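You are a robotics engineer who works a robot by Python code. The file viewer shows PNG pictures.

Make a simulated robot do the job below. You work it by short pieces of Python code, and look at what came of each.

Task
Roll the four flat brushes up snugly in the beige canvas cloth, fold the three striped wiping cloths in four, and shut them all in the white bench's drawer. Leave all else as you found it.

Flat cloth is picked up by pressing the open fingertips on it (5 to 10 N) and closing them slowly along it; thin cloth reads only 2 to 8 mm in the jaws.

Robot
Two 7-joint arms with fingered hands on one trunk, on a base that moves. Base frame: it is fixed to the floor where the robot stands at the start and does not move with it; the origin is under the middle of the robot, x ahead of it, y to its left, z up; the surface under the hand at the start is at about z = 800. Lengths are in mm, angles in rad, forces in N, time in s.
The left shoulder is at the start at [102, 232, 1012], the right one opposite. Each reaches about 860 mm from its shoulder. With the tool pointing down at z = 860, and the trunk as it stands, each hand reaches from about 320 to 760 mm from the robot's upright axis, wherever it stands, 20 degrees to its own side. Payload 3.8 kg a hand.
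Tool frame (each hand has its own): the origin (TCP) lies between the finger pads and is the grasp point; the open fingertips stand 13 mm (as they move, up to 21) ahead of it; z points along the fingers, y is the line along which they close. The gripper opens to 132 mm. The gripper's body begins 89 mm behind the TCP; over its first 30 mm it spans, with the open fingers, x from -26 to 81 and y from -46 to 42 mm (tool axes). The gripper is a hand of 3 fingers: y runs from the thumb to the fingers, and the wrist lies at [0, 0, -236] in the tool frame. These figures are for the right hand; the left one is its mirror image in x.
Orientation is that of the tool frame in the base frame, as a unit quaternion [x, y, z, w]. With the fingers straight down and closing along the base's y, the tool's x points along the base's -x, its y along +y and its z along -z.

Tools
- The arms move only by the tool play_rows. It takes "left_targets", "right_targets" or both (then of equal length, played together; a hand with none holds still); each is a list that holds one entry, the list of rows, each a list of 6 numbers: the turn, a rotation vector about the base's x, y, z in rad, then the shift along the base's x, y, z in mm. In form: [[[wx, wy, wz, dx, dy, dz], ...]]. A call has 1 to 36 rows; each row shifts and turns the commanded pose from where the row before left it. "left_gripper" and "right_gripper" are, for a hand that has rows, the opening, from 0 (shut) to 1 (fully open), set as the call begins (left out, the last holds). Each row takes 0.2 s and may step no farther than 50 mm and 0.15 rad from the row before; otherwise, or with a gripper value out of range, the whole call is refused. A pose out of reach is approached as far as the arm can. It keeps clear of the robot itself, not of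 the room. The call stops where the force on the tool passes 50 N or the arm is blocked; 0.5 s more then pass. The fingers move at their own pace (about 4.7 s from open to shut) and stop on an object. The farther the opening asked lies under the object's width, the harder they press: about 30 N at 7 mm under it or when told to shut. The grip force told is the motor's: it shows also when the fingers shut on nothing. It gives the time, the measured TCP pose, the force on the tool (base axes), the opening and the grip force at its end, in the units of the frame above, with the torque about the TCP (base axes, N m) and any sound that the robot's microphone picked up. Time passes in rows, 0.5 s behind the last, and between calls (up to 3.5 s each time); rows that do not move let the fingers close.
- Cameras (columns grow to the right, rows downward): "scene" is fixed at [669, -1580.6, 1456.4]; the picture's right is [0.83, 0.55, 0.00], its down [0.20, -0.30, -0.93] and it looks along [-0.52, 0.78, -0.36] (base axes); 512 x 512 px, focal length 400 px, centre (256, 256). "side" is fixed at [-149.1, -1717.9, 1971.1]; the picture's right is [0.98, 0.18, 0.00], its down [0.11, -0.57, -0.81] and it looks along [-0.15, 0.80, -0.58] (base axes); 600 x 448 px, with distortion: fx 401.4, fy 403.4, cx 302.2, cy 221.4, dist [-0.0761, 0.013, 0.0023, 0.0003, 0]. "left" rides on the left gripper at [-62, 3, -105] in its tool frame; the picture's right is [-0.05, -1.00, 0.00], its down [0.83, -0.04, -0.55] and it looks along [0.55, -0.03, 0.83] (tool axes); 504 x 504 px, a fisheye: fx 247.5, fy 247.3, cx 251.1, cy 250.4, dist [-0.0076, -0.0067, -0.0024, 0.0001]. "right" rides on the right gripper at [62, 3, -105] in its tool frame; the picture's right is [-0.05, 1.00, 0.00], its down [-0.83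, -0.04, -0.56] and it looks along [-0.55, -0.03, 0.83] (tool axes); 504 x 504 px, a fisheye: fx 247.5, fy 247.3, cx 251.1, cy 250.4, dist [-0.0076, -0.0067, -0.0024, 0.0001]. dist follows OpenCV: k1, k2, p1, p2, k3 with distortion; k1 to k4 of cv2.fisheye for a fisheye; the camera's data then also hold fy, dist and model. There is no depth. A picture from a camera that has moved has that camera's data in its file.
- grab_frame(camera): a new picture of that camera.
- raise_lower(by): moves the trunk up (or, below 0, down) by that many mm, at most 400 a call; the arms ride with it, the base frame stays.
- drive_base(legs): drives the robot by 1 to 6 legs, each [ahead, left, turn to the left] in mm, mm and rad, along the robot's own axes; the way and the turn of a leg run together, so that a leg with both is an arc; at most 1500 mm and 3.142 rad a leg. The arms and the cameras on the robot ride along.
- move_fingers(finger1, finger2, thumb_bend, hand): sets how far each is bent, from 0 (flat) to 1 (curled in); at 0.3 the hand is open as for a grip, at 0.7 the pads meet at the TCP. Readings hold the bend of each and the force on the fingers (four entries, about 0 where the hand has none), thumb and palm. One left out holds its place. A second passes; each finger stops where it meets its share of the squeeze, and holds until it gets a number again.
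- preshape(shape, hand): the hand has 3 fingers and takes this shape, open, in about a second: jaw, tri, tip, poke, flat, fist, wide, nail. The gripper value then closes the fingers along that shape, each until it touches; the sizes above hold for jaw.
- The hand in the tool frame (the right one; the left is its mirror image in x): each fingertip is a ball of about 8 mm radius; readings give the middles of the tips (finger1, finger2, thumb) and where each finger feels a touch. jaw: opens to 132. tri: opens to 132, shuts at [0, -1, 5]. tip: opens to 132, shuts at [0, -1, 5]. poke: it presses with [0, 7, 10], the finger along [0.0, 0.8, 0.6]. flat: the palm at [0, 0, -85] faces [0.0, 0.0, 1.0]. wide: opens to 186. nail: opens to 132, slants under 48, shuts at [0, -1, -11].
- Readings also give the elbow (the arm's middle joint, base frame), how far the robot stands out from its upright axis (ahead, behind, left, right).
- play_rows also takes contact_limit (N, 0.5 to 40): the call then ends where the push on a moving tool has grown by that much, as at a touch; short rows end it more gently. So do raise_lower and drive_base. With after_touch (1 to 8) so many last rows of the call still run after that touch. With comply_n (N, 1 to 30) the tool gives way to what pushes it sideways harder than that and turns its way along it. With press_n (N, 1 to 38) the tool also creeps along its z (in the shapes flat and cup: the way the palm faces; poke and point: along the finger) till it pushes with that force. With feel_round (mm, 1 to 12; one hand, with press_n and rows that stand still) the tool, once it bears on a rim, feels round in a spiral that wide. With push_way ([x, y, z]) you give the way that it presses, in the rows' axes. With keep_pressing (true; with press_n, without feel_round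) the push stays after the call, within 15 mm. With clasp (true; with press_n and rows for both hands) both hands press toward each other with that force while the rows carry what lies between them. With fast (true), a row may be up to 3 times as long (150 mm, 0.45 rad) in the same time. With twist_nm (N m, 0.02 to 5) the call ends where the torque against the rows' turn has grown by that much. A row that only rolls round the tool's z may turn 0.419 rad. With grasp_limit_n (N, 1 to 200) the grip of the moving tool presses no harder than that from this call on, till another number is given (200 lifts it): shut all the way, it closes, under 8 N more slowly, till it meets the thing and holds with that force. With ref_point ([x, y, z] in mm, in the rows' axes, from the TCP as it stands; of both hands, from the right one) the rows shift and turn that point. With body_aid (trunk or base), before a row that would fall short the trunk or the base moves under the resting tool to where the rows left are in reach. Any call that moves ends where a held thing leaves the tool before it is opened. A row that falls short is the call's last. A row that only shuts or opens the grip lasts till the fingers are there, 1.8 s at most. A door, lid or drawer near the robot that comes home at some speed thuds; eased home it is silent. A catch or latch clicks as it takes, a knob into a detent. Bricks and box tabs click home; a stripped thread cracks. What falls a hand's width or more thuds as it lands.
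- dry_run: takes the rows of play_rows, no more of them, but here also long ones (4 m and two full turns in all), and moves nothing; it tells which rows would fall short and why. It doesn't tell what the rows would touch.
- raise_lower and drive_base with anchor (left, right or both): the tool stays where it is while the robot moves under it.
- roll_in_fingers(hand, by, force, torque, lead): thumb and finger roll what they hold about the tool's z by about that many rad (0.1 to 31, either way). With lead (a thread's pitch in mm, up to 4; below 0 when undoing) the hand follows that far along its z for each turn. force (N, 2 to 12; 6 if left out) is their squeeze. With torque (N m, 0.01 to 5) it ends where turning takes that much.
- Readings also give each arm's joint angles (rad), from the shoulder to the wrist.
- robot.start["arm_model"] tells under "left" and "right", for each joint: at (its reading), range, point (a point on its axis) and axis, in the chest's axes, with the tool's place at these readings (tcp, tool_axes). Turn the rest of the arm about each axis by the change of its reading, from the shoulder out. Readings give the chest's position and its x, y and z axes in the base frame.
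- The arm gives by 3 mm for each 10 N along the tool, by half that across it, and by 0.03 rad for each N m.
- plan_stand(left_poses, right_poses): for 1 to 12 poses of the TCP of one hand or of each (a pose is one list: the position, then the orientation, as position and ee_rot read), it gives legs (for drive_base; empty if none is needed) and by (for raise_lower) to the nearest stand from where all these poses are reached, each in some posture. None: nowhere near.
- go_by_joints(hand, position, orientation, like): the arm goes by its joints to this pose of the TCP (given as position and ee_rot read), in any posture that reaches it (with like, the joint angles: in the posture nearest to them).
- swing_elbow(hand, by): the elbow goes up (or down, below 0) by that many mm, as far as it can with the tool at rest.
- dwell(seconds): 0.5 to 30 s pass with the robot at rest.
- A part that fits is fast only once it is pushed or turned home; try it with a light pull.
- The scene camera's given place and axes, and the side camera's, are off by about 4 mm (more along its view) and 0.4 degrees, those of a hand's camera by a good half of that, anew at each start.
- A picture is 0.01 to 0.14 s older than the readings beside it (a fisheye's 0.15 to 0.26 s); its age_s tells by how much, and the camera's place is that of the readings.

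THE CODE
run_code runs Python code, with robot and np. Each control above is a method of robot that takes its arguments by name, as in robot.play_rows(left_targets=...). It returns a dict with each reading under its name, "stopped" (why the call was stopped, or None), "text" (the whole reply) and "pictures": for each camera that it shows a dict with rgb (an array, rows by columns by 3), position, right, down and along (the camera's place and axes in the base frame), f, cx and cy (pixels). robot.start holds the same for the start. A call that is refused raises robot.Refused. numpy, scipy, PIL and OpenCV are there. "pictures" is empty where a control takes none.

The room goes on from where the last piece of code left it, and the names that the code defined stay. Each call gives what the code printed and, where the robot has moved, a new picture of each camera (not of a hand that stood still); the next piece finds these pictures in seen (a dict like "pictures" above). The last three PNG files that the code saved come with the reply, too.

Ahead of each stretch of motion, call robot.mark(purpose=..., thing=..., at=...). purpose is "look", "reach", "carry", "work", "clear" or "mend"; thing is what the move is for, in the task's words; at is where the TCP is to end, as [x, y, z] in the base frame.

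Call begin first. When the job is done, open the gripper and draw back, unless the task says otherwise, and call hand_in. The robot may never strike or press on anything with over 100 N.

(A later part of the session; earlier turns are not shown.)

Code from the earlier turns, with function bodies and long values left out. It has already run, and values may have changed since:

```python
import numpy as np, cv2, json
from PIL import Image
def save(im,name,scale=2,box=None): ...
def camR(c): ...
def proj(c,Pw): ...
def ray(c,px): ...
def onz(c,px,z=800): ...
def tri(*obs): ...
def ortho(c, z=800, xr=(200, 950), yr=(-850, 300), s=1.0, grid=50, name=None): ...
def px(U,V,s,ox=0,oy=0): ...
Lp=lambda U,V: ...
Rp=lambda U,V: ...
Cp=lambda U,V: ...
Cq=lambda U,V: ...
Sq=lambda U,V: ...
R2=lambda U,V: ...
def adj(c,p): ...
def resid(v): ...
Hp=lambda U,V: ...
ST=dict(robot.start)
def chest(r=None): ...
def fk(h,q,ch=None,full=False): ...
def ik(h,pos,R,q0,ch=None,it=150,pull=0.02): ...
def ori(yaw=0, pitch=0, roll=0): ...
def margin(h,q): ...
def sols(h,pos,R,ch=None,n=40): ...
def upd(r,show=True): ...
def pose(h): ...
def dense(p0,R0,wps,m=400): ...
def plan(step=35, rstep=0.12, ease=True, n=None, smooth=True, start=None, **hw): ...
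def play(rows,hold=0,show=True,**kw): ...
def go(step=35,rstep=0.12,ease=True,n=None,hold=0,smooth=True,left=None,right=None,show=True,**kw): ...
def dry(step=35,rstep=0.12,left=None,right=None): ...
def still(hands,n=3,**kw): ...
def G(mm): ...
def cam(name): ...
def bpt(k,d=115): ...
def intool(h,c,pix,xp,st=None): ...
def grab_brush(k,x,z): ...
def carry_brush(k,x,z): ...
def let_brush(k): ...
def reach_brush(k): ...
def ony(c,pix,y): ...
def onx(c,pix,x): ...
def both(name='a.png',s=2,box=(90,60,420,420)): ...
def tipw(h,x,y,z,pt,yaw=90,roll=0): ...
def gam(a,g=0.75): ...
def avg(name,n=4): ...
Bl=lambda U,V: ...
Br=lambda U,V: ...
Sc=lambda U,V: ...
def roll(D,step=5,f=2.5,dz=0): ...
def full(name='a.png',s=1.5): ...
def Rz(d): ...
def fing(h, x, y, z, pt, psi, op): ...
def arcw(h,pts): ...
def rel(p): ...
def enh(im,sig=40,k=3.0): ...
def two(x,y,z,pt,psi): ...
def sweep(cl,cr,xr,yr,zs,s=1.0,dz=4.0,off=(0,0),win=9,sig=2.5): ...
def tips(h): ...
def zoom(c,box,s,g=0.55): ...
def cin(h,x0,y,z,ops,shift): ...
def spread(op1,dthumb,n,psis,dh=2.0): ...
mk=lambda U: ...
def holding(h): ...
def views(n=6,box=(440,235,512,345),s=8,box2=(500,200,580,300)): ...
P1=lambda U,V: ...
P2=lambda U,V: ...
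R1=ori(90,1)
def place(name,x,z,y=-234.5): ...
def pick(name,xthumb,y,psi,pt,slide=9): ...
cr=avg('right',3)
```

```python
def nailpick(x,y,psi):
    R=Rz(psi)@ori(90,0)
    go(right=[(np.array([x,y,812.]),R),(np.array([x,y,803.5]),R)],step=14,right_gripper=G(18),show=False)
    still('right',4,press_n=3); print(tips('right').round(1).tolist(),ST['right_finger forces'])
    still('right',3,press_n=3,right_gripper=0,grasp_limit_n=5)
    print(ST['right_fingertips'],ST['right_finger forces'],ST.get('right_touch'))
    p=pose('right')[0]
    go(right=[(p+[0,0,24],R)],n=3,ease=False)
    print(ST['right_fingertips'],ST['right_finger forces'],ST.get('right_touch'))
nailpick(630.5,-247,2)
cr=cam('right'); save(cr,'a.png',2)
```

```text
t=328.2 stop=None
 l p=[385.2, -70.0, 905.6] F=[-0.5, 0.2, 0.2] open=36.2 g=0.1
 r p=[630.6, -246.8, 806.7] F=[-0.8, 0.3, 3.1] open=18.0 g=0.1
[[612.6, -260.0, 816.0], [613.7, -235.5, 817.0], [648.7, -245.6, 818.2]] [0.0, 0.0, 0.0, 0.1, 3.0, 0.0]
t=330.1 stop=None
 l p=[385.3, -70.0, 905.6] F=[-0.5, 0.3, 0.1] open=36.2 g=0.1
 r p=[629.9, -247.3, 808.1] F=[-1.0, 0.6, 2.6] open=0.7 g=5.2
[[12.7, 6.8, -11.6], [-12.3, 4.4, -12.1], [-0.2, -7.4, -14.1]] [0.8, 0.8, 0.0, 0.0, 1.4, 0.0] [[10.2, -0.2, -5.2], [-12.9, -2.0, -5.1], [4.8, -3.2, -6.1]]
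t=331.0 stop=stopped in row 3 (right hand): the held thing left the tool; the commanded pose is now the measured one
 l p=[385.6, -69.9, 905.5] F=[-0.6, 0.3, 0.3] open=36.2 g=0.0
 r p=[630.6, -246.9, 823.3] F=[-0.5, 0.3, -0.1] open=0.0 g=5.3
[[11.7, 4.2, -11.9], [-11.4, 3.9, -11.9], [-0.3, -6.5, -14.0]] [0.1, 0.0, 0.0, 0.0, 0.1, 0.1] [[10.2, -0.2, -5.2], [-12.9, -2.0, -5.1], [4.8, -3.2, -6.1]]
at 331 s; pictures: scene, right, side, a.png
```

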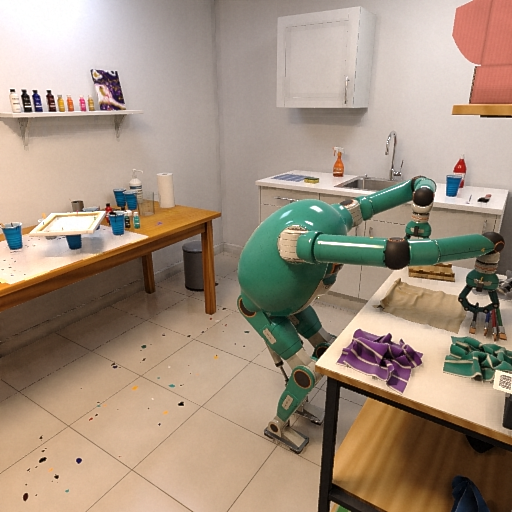

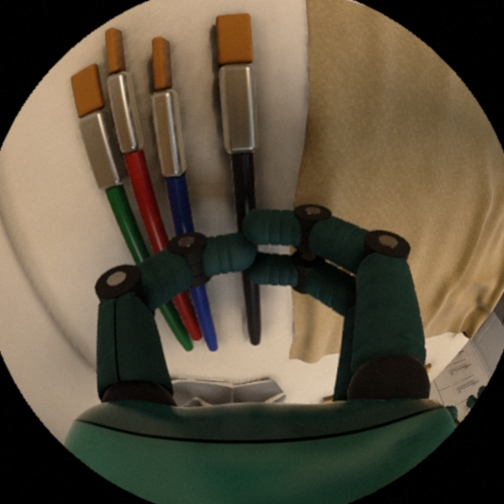

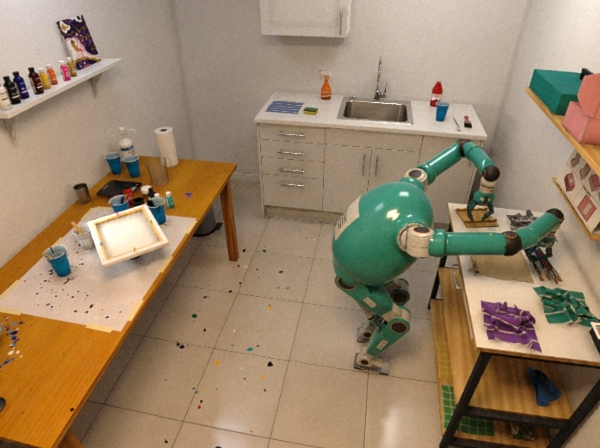

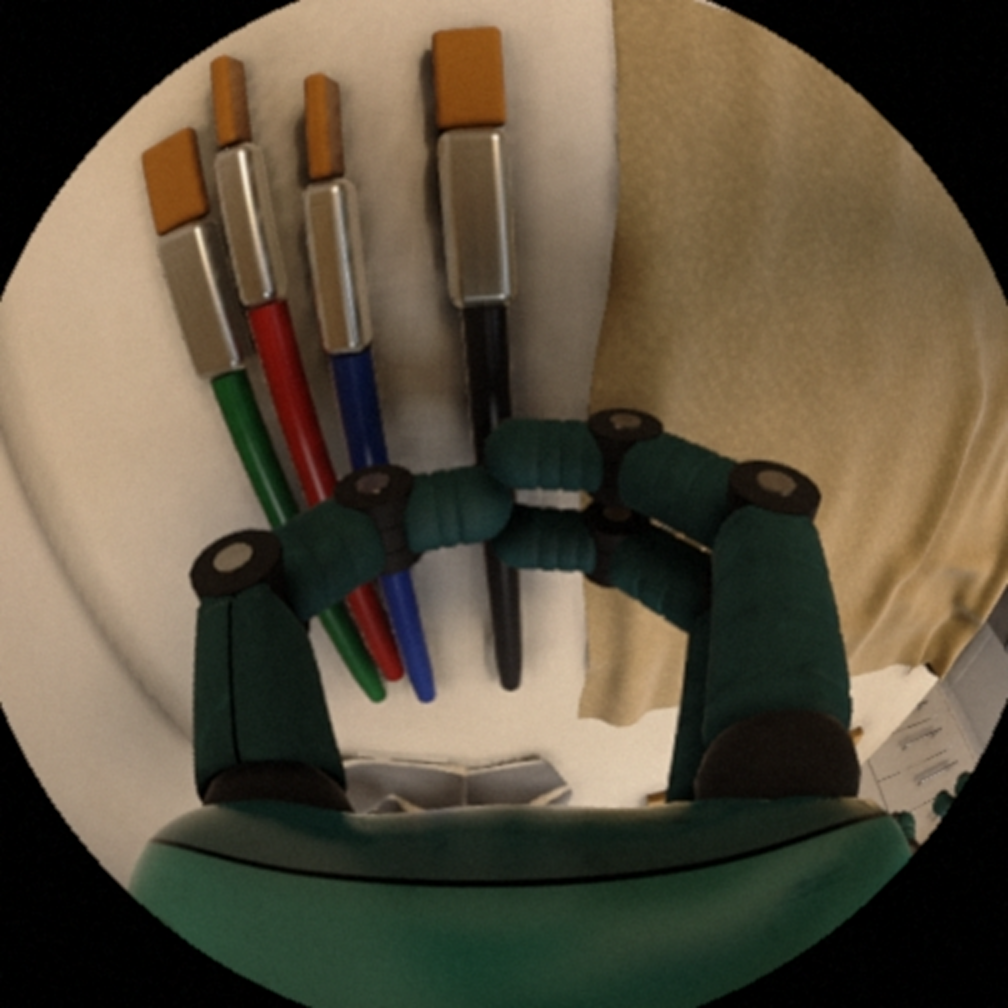

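```python
print(pose('left'),pose('right'))
print(ST.keys())
```

```text
(array([385.6, -69.9, 905.5]), array([[-0.00282885, -0.999996  ,  0.        ],
       [-0.999996  ,  0.00282885,  0.        ],
       [-0.        ,  0.        , -1.        ]])) (array([ 630.6, -246.9,  823.3]), array([[ 3.67626030e-02, -9.99324026e-01,  5.19980241e-05],
       [-9.99320026e-01, -3.67626030e-02, -2.82789254e-03],
       [ 2.82789254e-03,  5.19980241e-05, -9.99996000e-01]]))
dict_keys(['stopped', 'text', 'clock', 'left_position', 'left_ee_rot', 'left_force', 'left_wrist_torque', 'left_opening', 'left_grasp_force', 'left_shape', 'left_bend', 'left_finger forces', 'left_fingertips', 'left_joint angles', 'left_elbow', 'right_position', 'right_ee_rot', 'right_force', 'right_wrist_torque', 'right_opening', 'right_grasp_force', 'right_shape', 'right_bend', 'right_finger forces', 'right_fingertips', 'right_joint angles', 'right_elbow', 'trunk travel left (down, up)', 'robot x, y, heading', 'stands out', 'chest position', 'chest axes', 'pictures', 'arm_model', "left joints allow a turn about the tool's z of", 'left_mean force', 'left_touch', 'right_mean force', 'stopped in row 5 (left hand)', "right joints allow a turn about the tool's z of", 'right_touch', 'right_still pressing with', 'stopped in row 3 (left hand)', 'stopped in row 4 (right hand)', 'stopped in row 3 (right hand)'])
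at 331 s; pictures: none, as the robot has not moved
```

```python
cl=avg('left',3); cr=avg('right',3); sc=avg('scene',4); sd=avg('side',4)
a=np.hstack([cv2.resize(cl['rgb'],None,fx=1.6,fy=1.6,interpolation=cv2.INTER_CUBIC),cv2.resize(cr['rgb'],None,fx=1.6,fy=1.6,interpolation=cv2.INTER_CUBIC)])
Image.fromarray(a).save('a.png')
b=np.hstack([cv2.resize(sc['rgb'],(896,896),interpolation=cv2.INTER_CUBIC),cv2.resize(sd['rgb'],None,fx=2,fy=2,interpolation=cv2.INTER_CUBIC)])
Image.fromarray(b).save('b.png')
ortho(cr,808,(480,820),(-420,-60),2.5,20,'c.png')
print(ST['text'])
```

```text
clock: 331.0
left_position: [385.6, -69.9, 905.5]
left_ee_rot: [-0.706, 0.708, 0.0, 0.0]
left_force: [-0.6, 0.3, 0.3]
left_wrist_torque: [-0.06, -0.11, 0.0]
left_opening: 36.2
left_grasp_force: 0.0
left_shape: jaw
left_bend: [0.59, 0.59, 0.59]
left_finger forces: [0.0, 0.0, 0.1, 0.0, 0.1, 0.0]
left_fingertips: [[-11.9, 25.6, 5.2], [11.9, 26.7, 5.4], [0.1, -26.8, 4.5]]
left_joint angles: [2.351, 1.316, -1.319, 2.183, -1.154, 1.606, 1.407]
left_elbow: [310.9, 218.8, 1119.0]
right_position: [630.6, -246.9, 823.3]
right_ee_rot: [0.72, -0.694, 0.001, 0.001]
right_force: [-0.5, 0.3, -0.1]
right_wrist_torque: [-0.06, -0.08, -0.01]
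right_opening: 0.0
right_grasp_force: 5.3
right_shape: nail
right_bend: [0.77, 0.77, 0.9]
right_finger forces: [0.1, 0.0, 0.0, 0.0, 0.1, 0.1]
right_fingertips: [[11.7, 4.2, -11.9], [-11.4, 3.9, -11.9], [-0.3, -6.5, -14.0]]
right_joint angles: [2.21, 0.545, -1.368, 0.878, 1.672, -1.616, -2.363]
right_elbow: [405.0, -443.1, 1043.0]
right joints allow a turn about the tool's z of: [5.411, -0.524]
trunk travel left (down, up): [-300.0, 181.0]
robot x, y, heading: [-18.2, -222.0, -0.001]
stands out: [710.0, 290.0, 500.0, 310.0]
chest position: [36.6, -218.6, 1002.2]
chest axes: [[0.8435, -0.0028, -0.5372], [0.0033, 1.0, -0.0001], [0.5372, -0.0017, 0.8435]]
stopped in row 3 (right hand): the held thing left the tool; the commanded pose is now the measured one
at 331 s; pictures: a.png, c.png
```

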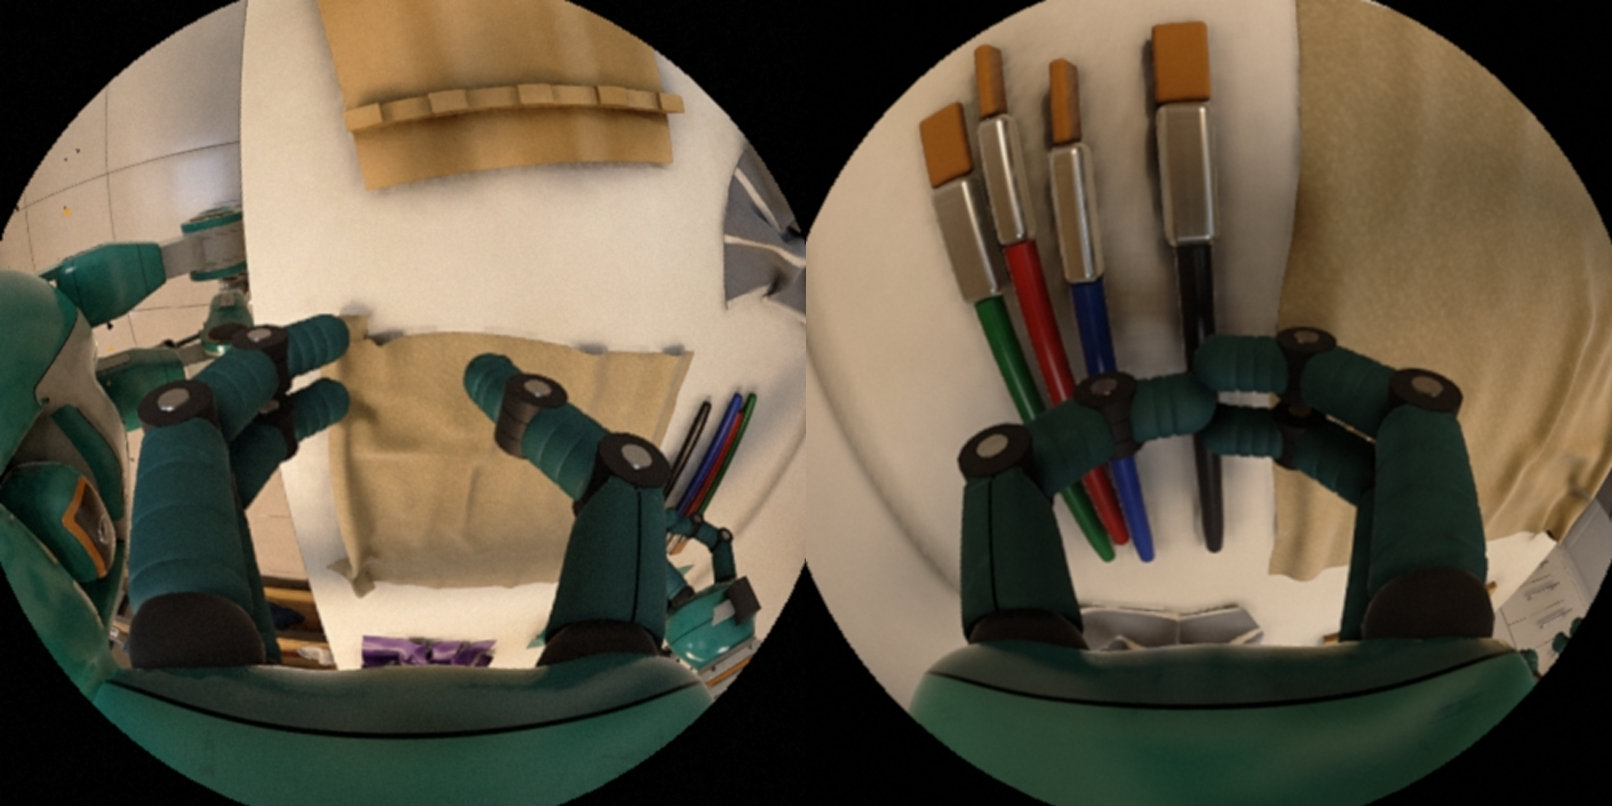

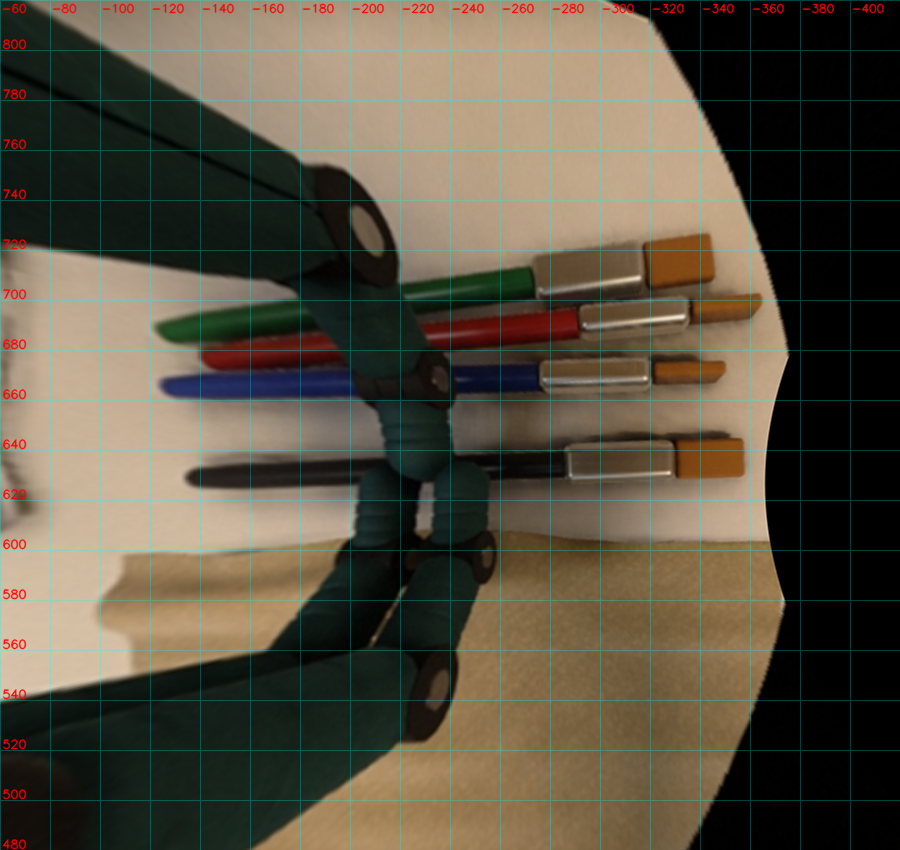

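```python
cl=avg('left',6)
Image.fromarray(zoom(cl,(170,170,450,400),4,0.8)).save('a.png')
ortho(cl,808,(280,660),(-420,-40),2.4,20,'c.png')
sc,sd=views(8,(270,215,440,300),6,(330,170,520,265))
print(proj(sc,np.array([[350,-234,805],[604,-234,805.]])),proj(sd,np.array([[350,-234,805],[604,-234,805.]])))
```

```text
[[388.5821877  295.73054185]
 [466.28028956 314.70184738]] [[469.73066877 255.27449144]
 [527.29896167 262.1171882 ]]
at 331 s; pictures: a.png, c.png
```

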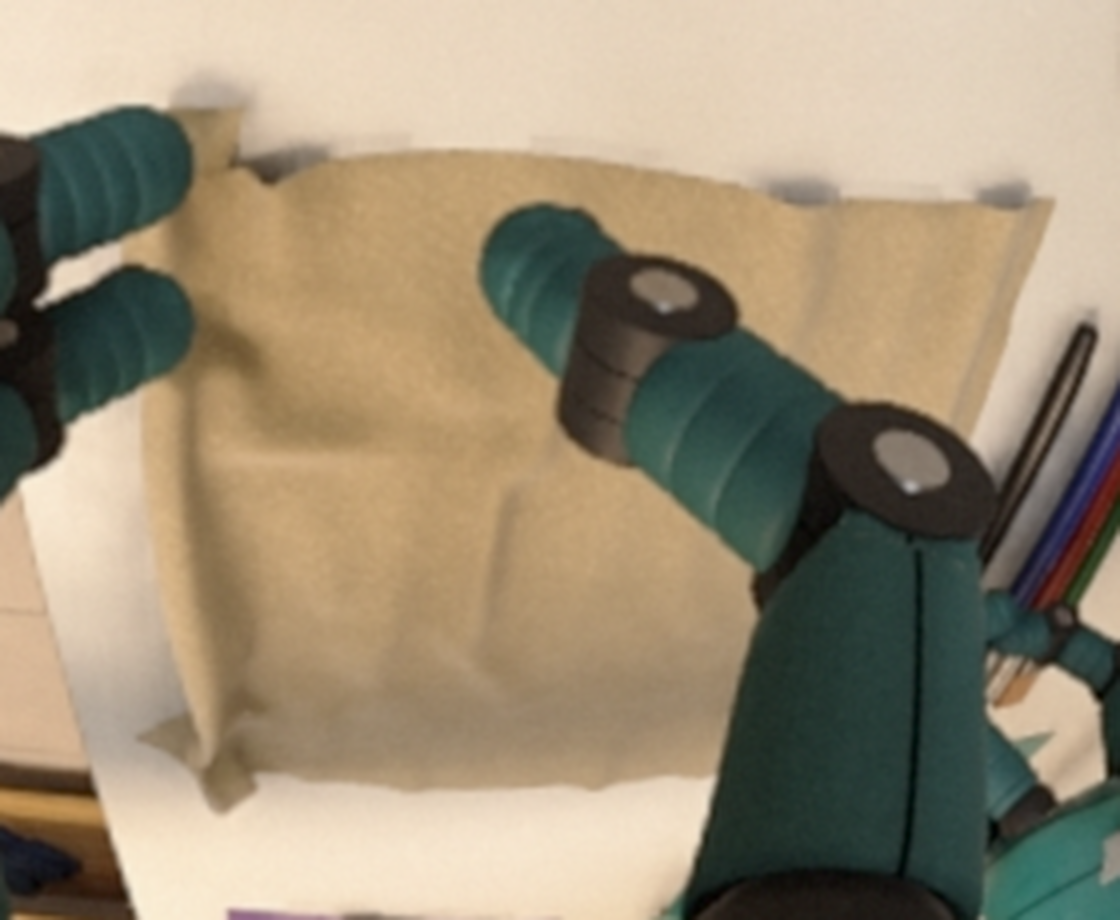

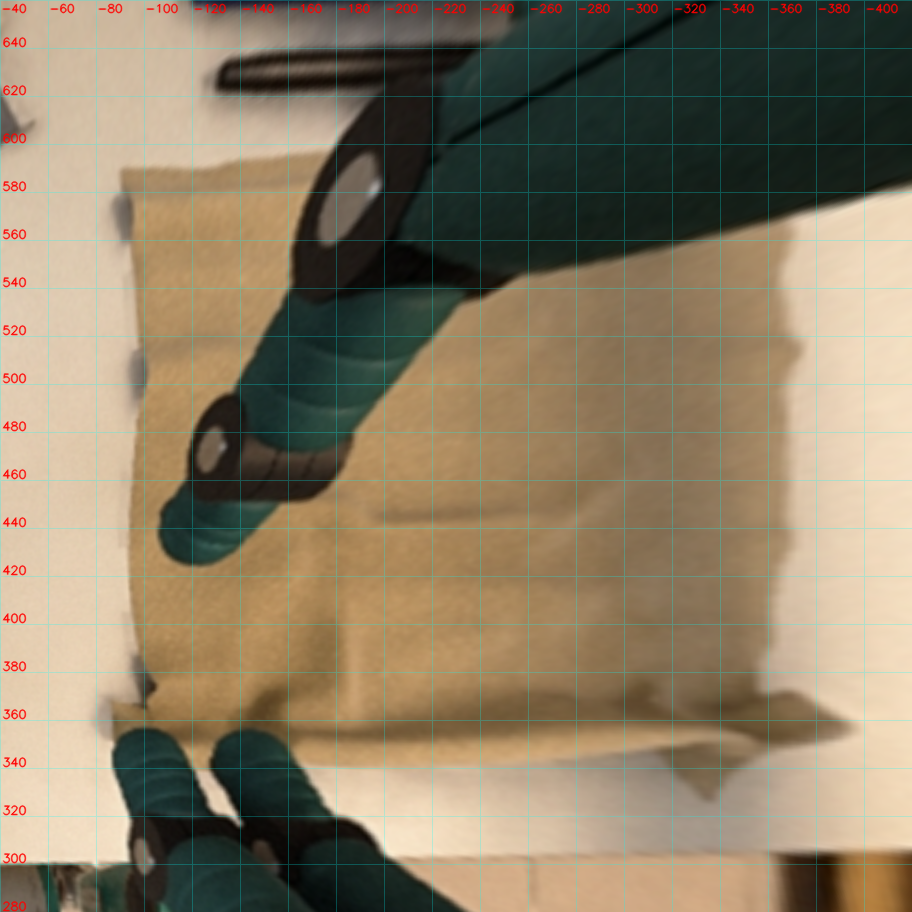

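```python
robot.mark(purpose='mend',thing='black flat brush',at=[615,-262,801])
R=Rz(2)@ori(90,0)
go(right=[(np.array([632.,-260,818.]),R),(np.array([632.,-261,808.]),R)],n=5,right_gripper=G(18))
print(tips('right').round(1).tolist(),ST['right_finger forces'],ST['right_fingertips'])
go(right=[(np.array([625.,-261.5,804.5]),R),(np.array([615.5,-262,802.]),R)],n=4,ease=False)
print(tips('right').round(1).tolist(),ST['right_finger forces'])
still('right',3,press_n=3); print(tips('right').round(1).tolist(),ST['right_finger forces'],ST.get('right_touch'))
cr=avg('right',2); save(cr,'a.png',2)
ortho(cr,808,(540,760),(-400,-100),3,20,'c.png')
```

```text
t=332.4 stop=None
 l p=[385.5, -70.0, 905.5] F=[-0.6, 0.3, 0.3] open=36.2 g=0.0
 r p=[631.5, -260.8, 807.9] F=[-0.4, 0.3, 0.2] open=17.5 g=0.1
[[614.4, -273.1, 818.7], [613.6, -248.7, 818.8], [650.3, -260.0, 819.6]] [0.0, 0.0, 0.0, 0.1, 0.0, 0.0] [[11.7, 17.5, -10.8], [-12.7, 17.4, -10.9], [-0.1, -18.8, -11.7]]
t=333.5 stop=None
 l p=[385.4, -70.0, 905.5] F=[-0.8, 0.3, 0.1] open=36.2 g=0.1
 r p=[615.5, -262.3, 802.4] F=[0.0, 0.2, 0.0] open=17.3 g=0.1
[[598.4, -274.6, 813.2], [597.7, -250.3, 813.4], [632.5, -262.3, 814.1]] [0.1, 0.1, 0.1, 0.0, 0.0, 0.1]
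t=334.5 stop=None
 l p=[385.4, -70.0, 905.5] F=[-0.8, 0.2, 0.2] open=36.2 g=0.1
 r p=[615.5, -262.4, 799.5] F=[-0.6, 0.2, 1.5] open=17.7 g=0.0
[[598.5, -274.8, 810.2], [597.7, -250.4, 810.5], [633.6, -262.2, 811.8]] [0.0, 0.1, 0.0, 0.0, 0.2, 0.1] [[10.2, -0.2, -5.2], [-12.9, -2.0, -5.1], [4.8, -3.2, -6.1]]
at 335 s; pictures: scene, right, side, a.png, c.png
```

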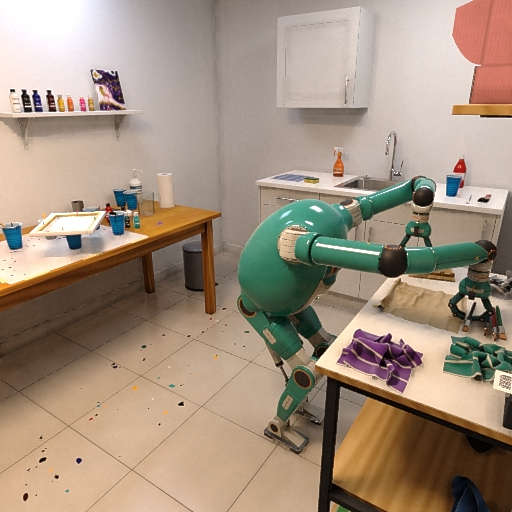

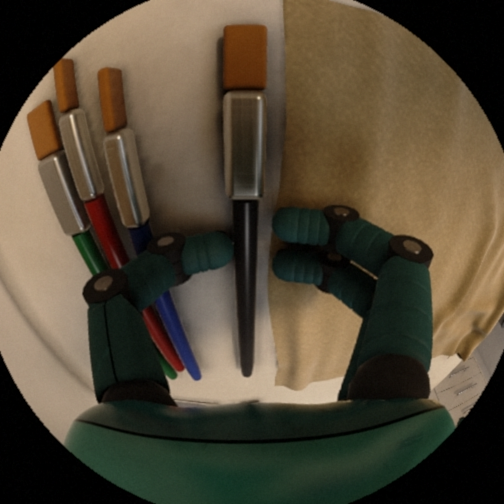

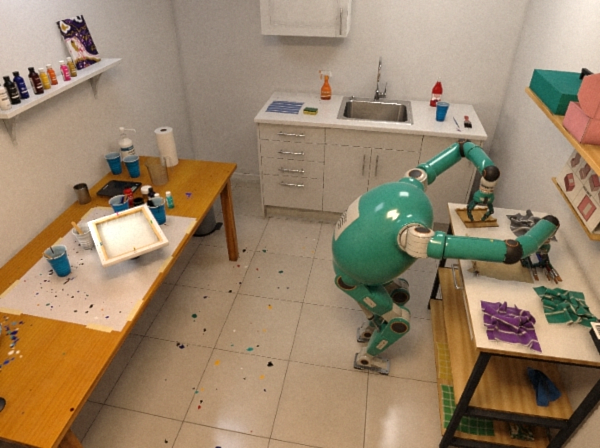

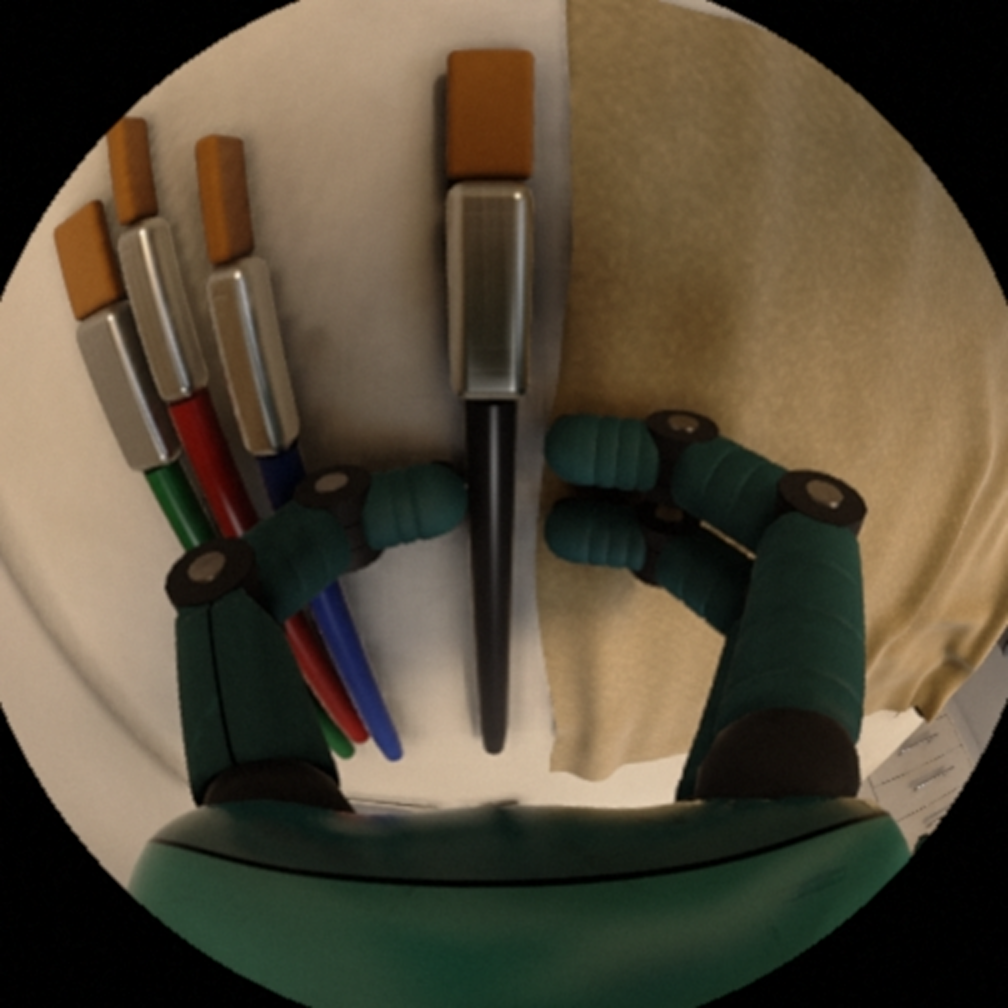

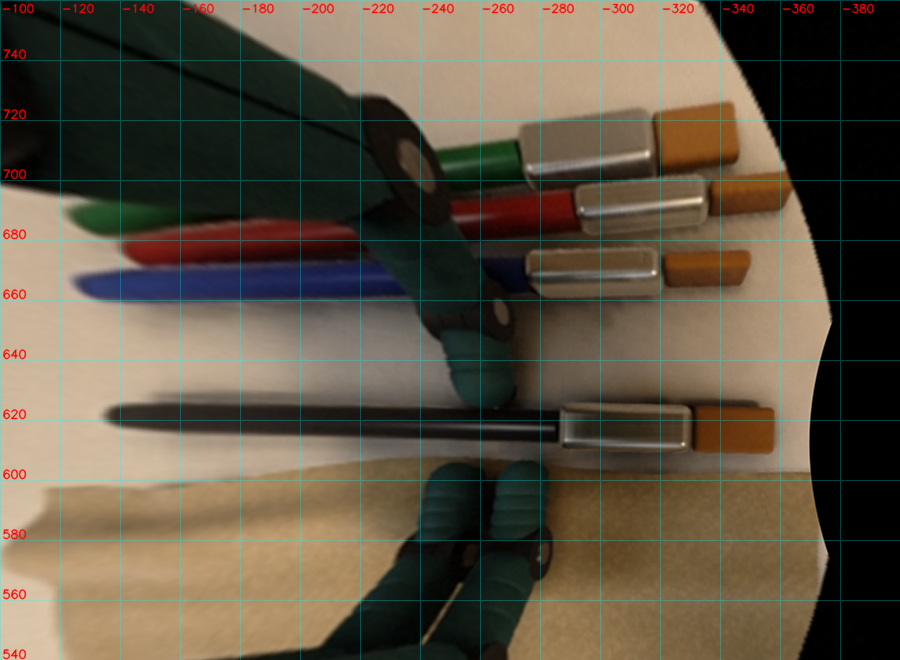

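```python
robot.mark(purpose='reach',thing='black flat brush',at=[615,-262,830])
still('right',4,press_n=3,right_gripper=0,grasp_limit_n=5)
print(ST['right_fingertips'],ST['right_finger forces'],ST.get('right_touch'))
p=pose('right')[0]
go(right=[(p+[0,0,30],R)],n=4,ease=False)
print(ST['right_fingertips'],ST['right_finger forces'],ST.get('right_touch'))
cr=avg('right',1); save(cr,'a.png',2)
```

```text
t=336.1 stop=None
 l p=[385.3, -70.0, 905.5] F=[-0.5, 0.3, 0.1] open=36.2 g=0.2
 r p=[615.3, -262.3, 798.7] F=[-0.6, 0.3, 2.3] open=8.2 g=5.2
[[12.2, 10.9, -10.8], [-12.8, 9.9, -10.7], [-0.5, -14.8, -12.3]] [2.1, 1.8, 0.0, 0.1, 3.9, 0.1] [[12.2, 5.0, -10.5], [-11.1, 4.5, -9.7], [-0.3, -7.1, -11.3]]
t=337.3 stop=None
 l p=[385.5, -70.0, 905.5] F=[-0.6, 0.1, 0.2] open=36.2 g=0.0
 r p=[615.7, -262.4, 827.0] F=[-0.2, 0.1, -0.2] open=7.7 g=4.6
[[12.2, 10.9, -10.8], [-12.8, 9.9, -10.7], [-0.5, -14.8, -12.3]] [1.8, 1.7, 0.0, 0.0, 3.4, 0.0] [[12.5, 5.4, -10.1], [-10.9, 4.0, -10.1], [0.3, -6.8, -9.8]]
at 337 s; pictures: scene, right, side, a.png
```

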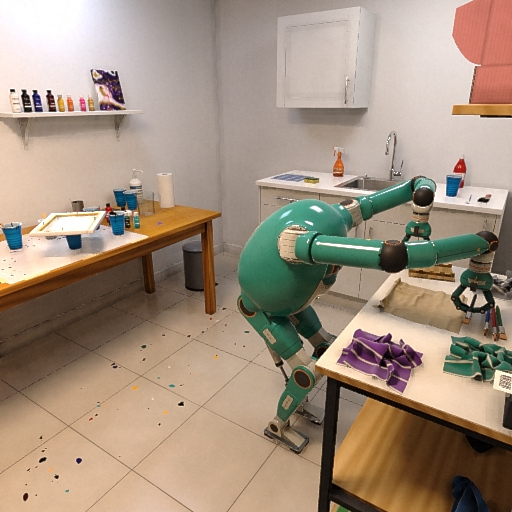

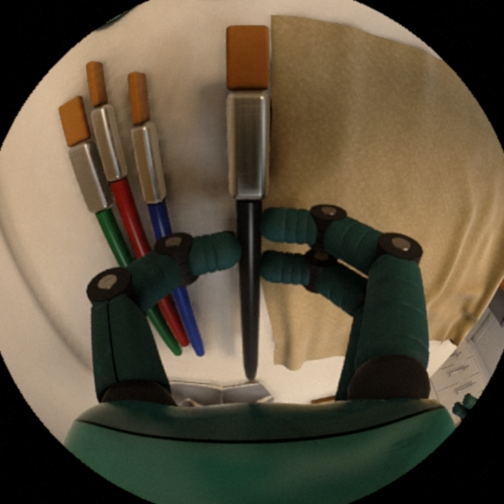

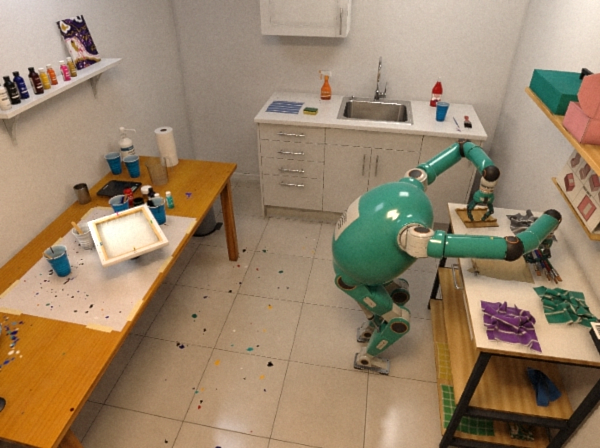

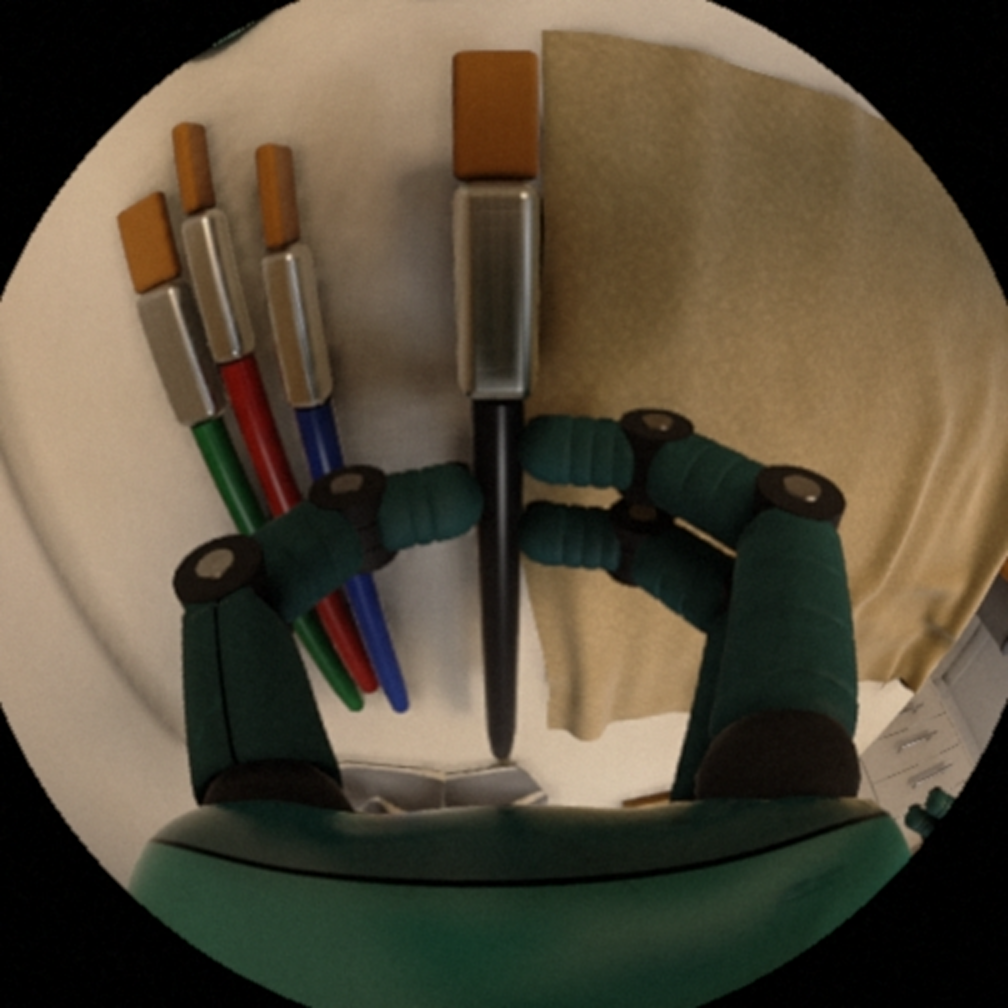

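```python
robot.mark(purpose='carry',thing='black flat brush',at=[440,-251,802])
R0=ori(90,0)
go(right=[(np.array([560.,-258,836.]),R0),(np.array([462.,-252,828.]),R0),(np.array([440.,-251,812.]),R0),(np.array([440.,-251,802.]),R0)],step=30)
print(ST['right_finger forces'])
still('right',1,right_gripper=G(20))
robot.mark(purpose='reach',thing='blue, red and green flat brushes',at=[680,-250,835])
Rp=Rz(4)@ori(90,5)
go(right=[(np.array([441.,-251,822.]),R0),(np.array([480.,-251,842.]),R0),(np.array([640.,-250,842.]),Rz(4)@ori(90,3)),(np.array([684.,-250,832.]),Rp)],step=35,right_gripper=G(46))
print(ST['right_fingertips'],tips('right').round(1).tolist())
cr=avg('right',2); save(cr,'a.png',2)
ortho(cr,808,(400,780),(-400,-80),2.5,20,'c.png')
```

```text
t=339.4 stop=None
 l p=[385.5, -70.0, 905.2] F=[-0.1, -0.1, 0.4] open=36.2 g=0.0
 r p=[440.1, -251.2, 801.8] F=[-0.1, 0.4, 0.2] open=7.7 g=4.5
[1.8, 1.6, 0.0, 0.0, 3.4, 0.1]
t=340.5 stop=None
 l p=[385.5, -70.0, 905.5] F=[-0.2, 0.2, 0.5] open=36.2 g=0.1
 r p=[440.1, -251.4, 802.5] F=[-0.2, 0.3, 0.2] open=18.2 g=0.0
t=343.0 stop=None
 l p=[385.6, -70.0, 905.4] F=[-0.1, -0.3, 0.7] open=36.2 g=0.2
 r p=[683.5, -249.8, 832.4] F=[-0.5, 0.4, 0.0] open=43.2 g=0.0
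[[11.0, 30.8, -9.6], [-11.8, 30.7, -11.1], [-0.7, -32.0, -11.7]] [[652.9, -263.0, 839.4], [651.2, -240.3, 840.9], [714.3, -246.9, 846.8]]
at 343 s; pictures: scene, right, side, a.png, c.png
```

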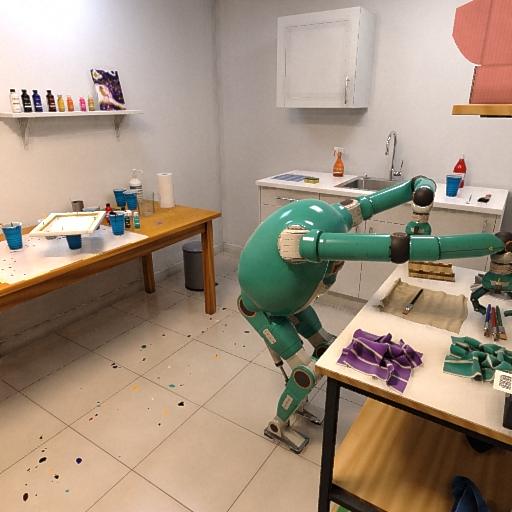

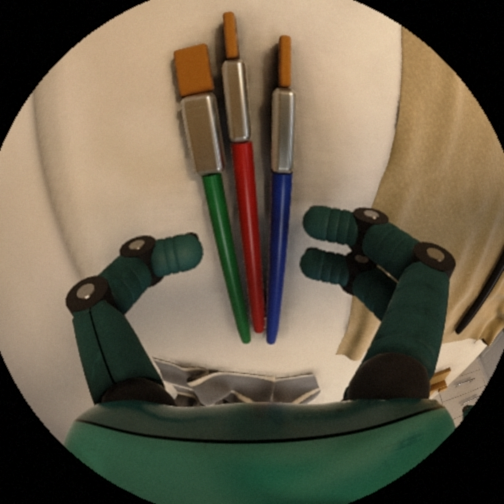

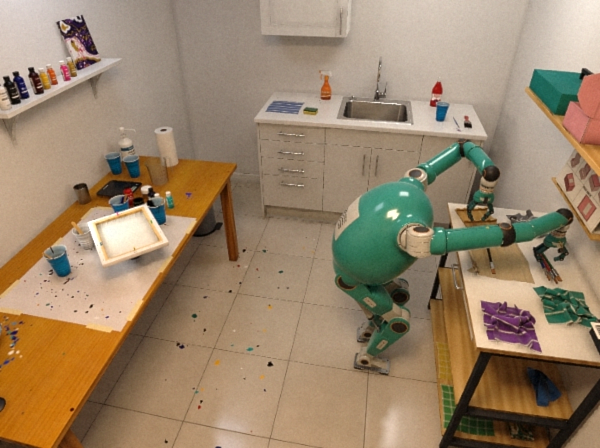

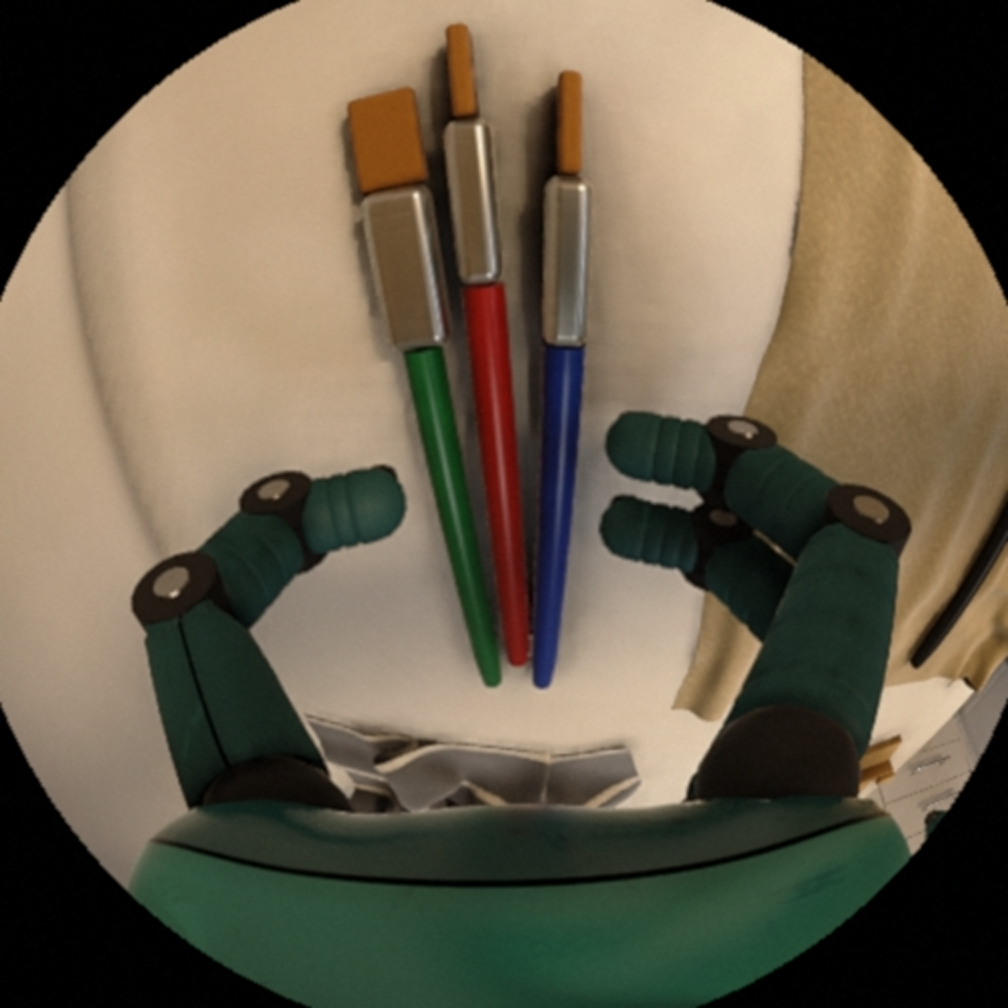

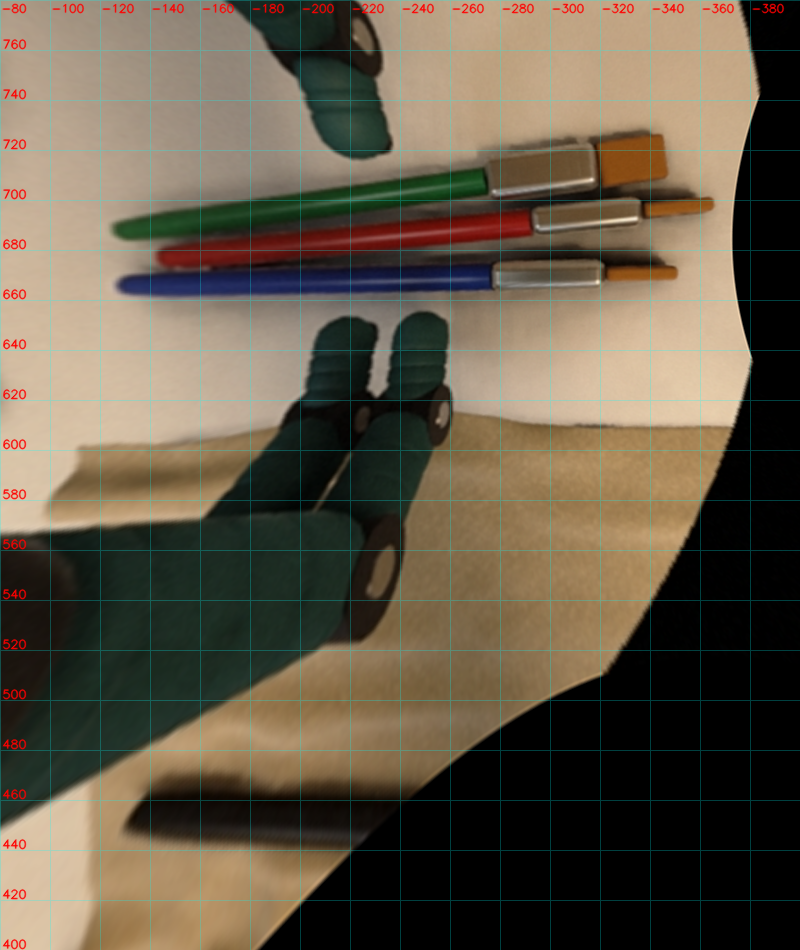

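```python
robot.mark(purpose='reach',thing='blue, red and green flat brushes',at=[660,-255,800])
R4=Rz(3)@ori(90,0)
go(right=[(np.array([685.,-254,812.]),Rz(3)@ori(90,4.8)),(np.array([685.,-254,803.6]),Rz(3)@ori(90,4.8)),(np.array([668.,-255,801.]),Rz(3)@ori(90,0.5)),(np.array([660.,-255,800.3]),Rz(3)@ori(90,-0.5))],step=9)
print(tips('right').round(1).tolist(),ST['right_finger forces'])
still('right',3,press_n=3); print(tips('right').round(1).tolist(),ST['right_finger forces'],ST.get('right_touch'))
cr=avg('right',1); save(cr,'a.png',2)
```

```text
t=344.8 stop=None
 l p=[385.6, -69.9, 905.4] F=[-0.3, -0.2, 0.6] open=36.2 g=0.0
 r p=[660.7, -254.9, 800.0] F=[-0.1, 0.3, 0.1] open=43.2 g=0.1
[[630.5, -267.8, 811.4], [629.6, -244.5, 811.3], [692.7, -252.7, 811.5]] [0.0, 0.0, 0.0, 0.1, 0.0, 0.1]
t=345.7 stop=None
 l p=[385.4, -69.8, 905.4] F=[-0.2, -0.1, 0.6] open=36.2 g=0.0
 r p=[660.7, -255.1, 799.1] F=[-0.2, 0.2, 3.5] open=43.4 g=0.1
[[630.5, -268.0, 810.5], [629.6, -244.7, 810.4], [692.7, -253.0, 810.6]] [1.5, 0.5, 0.0, 0.1, 1.6, 0.0] [[13.5, 27.6, -2.0], [-10.0, 27.5, -1.6], [0.9, -30.1, -3.0]]
at 346 s; pictures: scene, right, side, a.png
```

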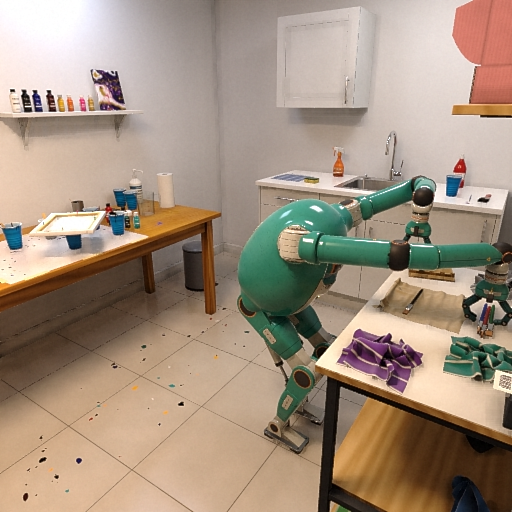

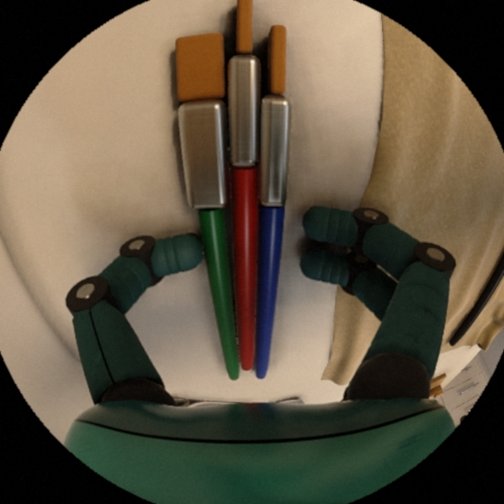

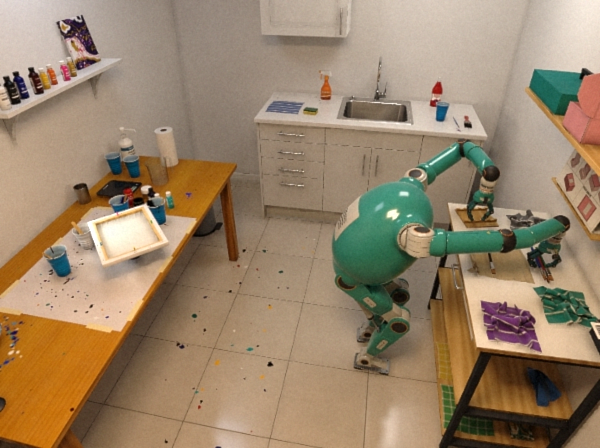

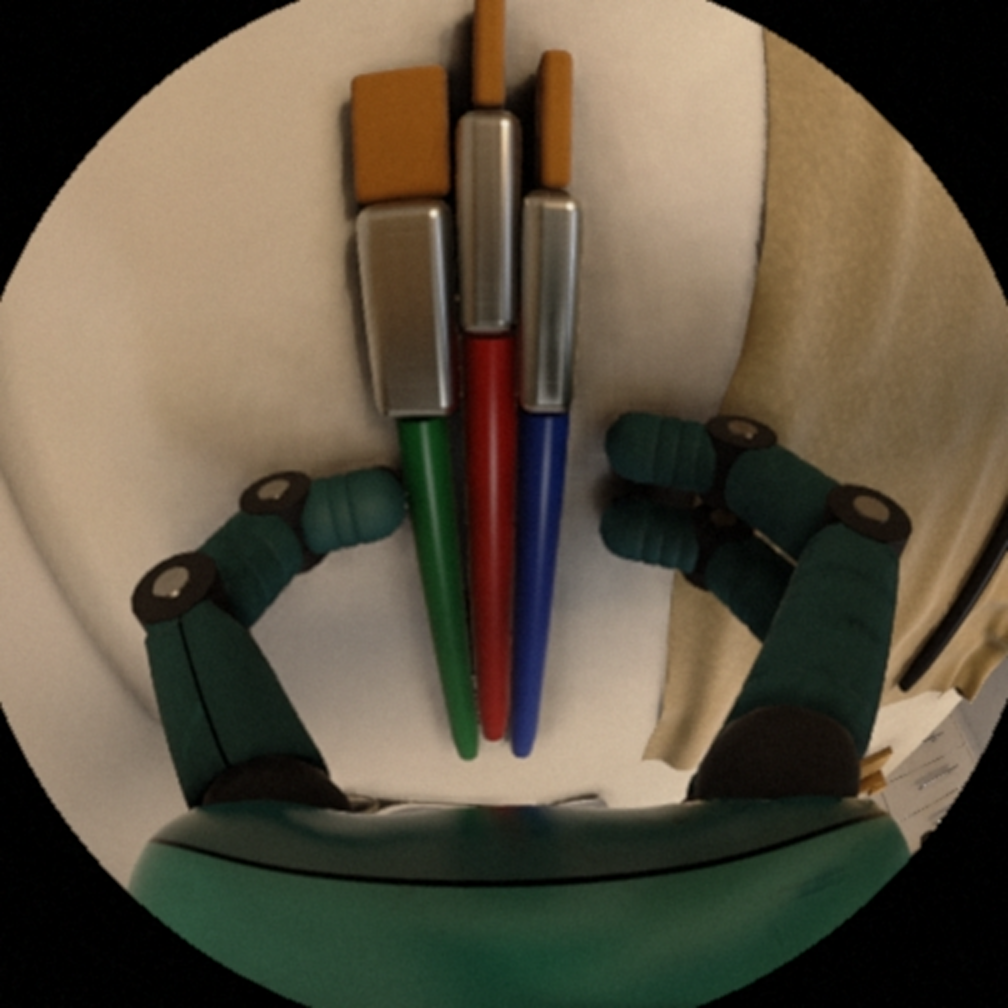

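```python
still('right',5,press_n=3,right_gripper=0,grasp_limit_n=5)
print(ST['right_fingertips'],ST['right_finger forces'],ST.get('right_touch'))
cr0=avg('right',1)
p,R=pose('right')
robot.mark(purpose='carry',thing='blue, red and green flat brushes',at=[480,-247,803])
go(right=[(p+[-2,0,24],R)],n=3,ease=False)
print(ST['right_fingertips'],ST['right_finger forces'],ST.get('right_touch'))
cr=avg('right',1); Image.fromarray(np.hstack([cv2.resize(c['rgb'],None,fx=1.6,fy=1.6,interpolation=cv2.INTER_CUBIC) for c in(cr0,cr)])).save('a.png')
```

```text
t=347.6 stop=None
 l p=[385.4, -69.8, 905.4] F=[0.0, -0.1, 0.7] open=36.2 g=0.1
 r p=[660.6, -255.0, 798.7] F=[-0.2, -0.2, 4.5] open=33.7 g=4.9
[[11.9, 24.7, -10.9], [-12.3, 23.2, -11.4], [0.2, -26.2, -12.2]] [3.3, 2.0, 0.0, 0.0, 5.5, 0.0] [[12.5, 19.2, -7.1], [-10.6, 17.2, -10.3], [0.2, -22.0, -8.8]]
t=348.5 stop=stopped in row 3 (right hand): the held thing left the tool; the commanded pose is now the measured one
 l p=[385.7, -69.8, 905.4] F=[-0.2, -0.5, 0.6] open=36.2 g=0.0
 r p=[658.6, -254.6, 815.4] F=[-0.3, 0.2, -0.2] open=31.3 g=5.4
[[12.2, 22.3, -12.6], [-12.7, 21.4, -12.2], [0.2, -23.9, -12.1]] [0.0, 0.1, 0.0, 0.0, 0.0, 0.0] [[12.5, 19.2, -7.1], [-10.6, 17.2, -10.3], [0.2, -22.0, -8.8]]
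at 349 s; pictures: scene, right, side, a.png
```

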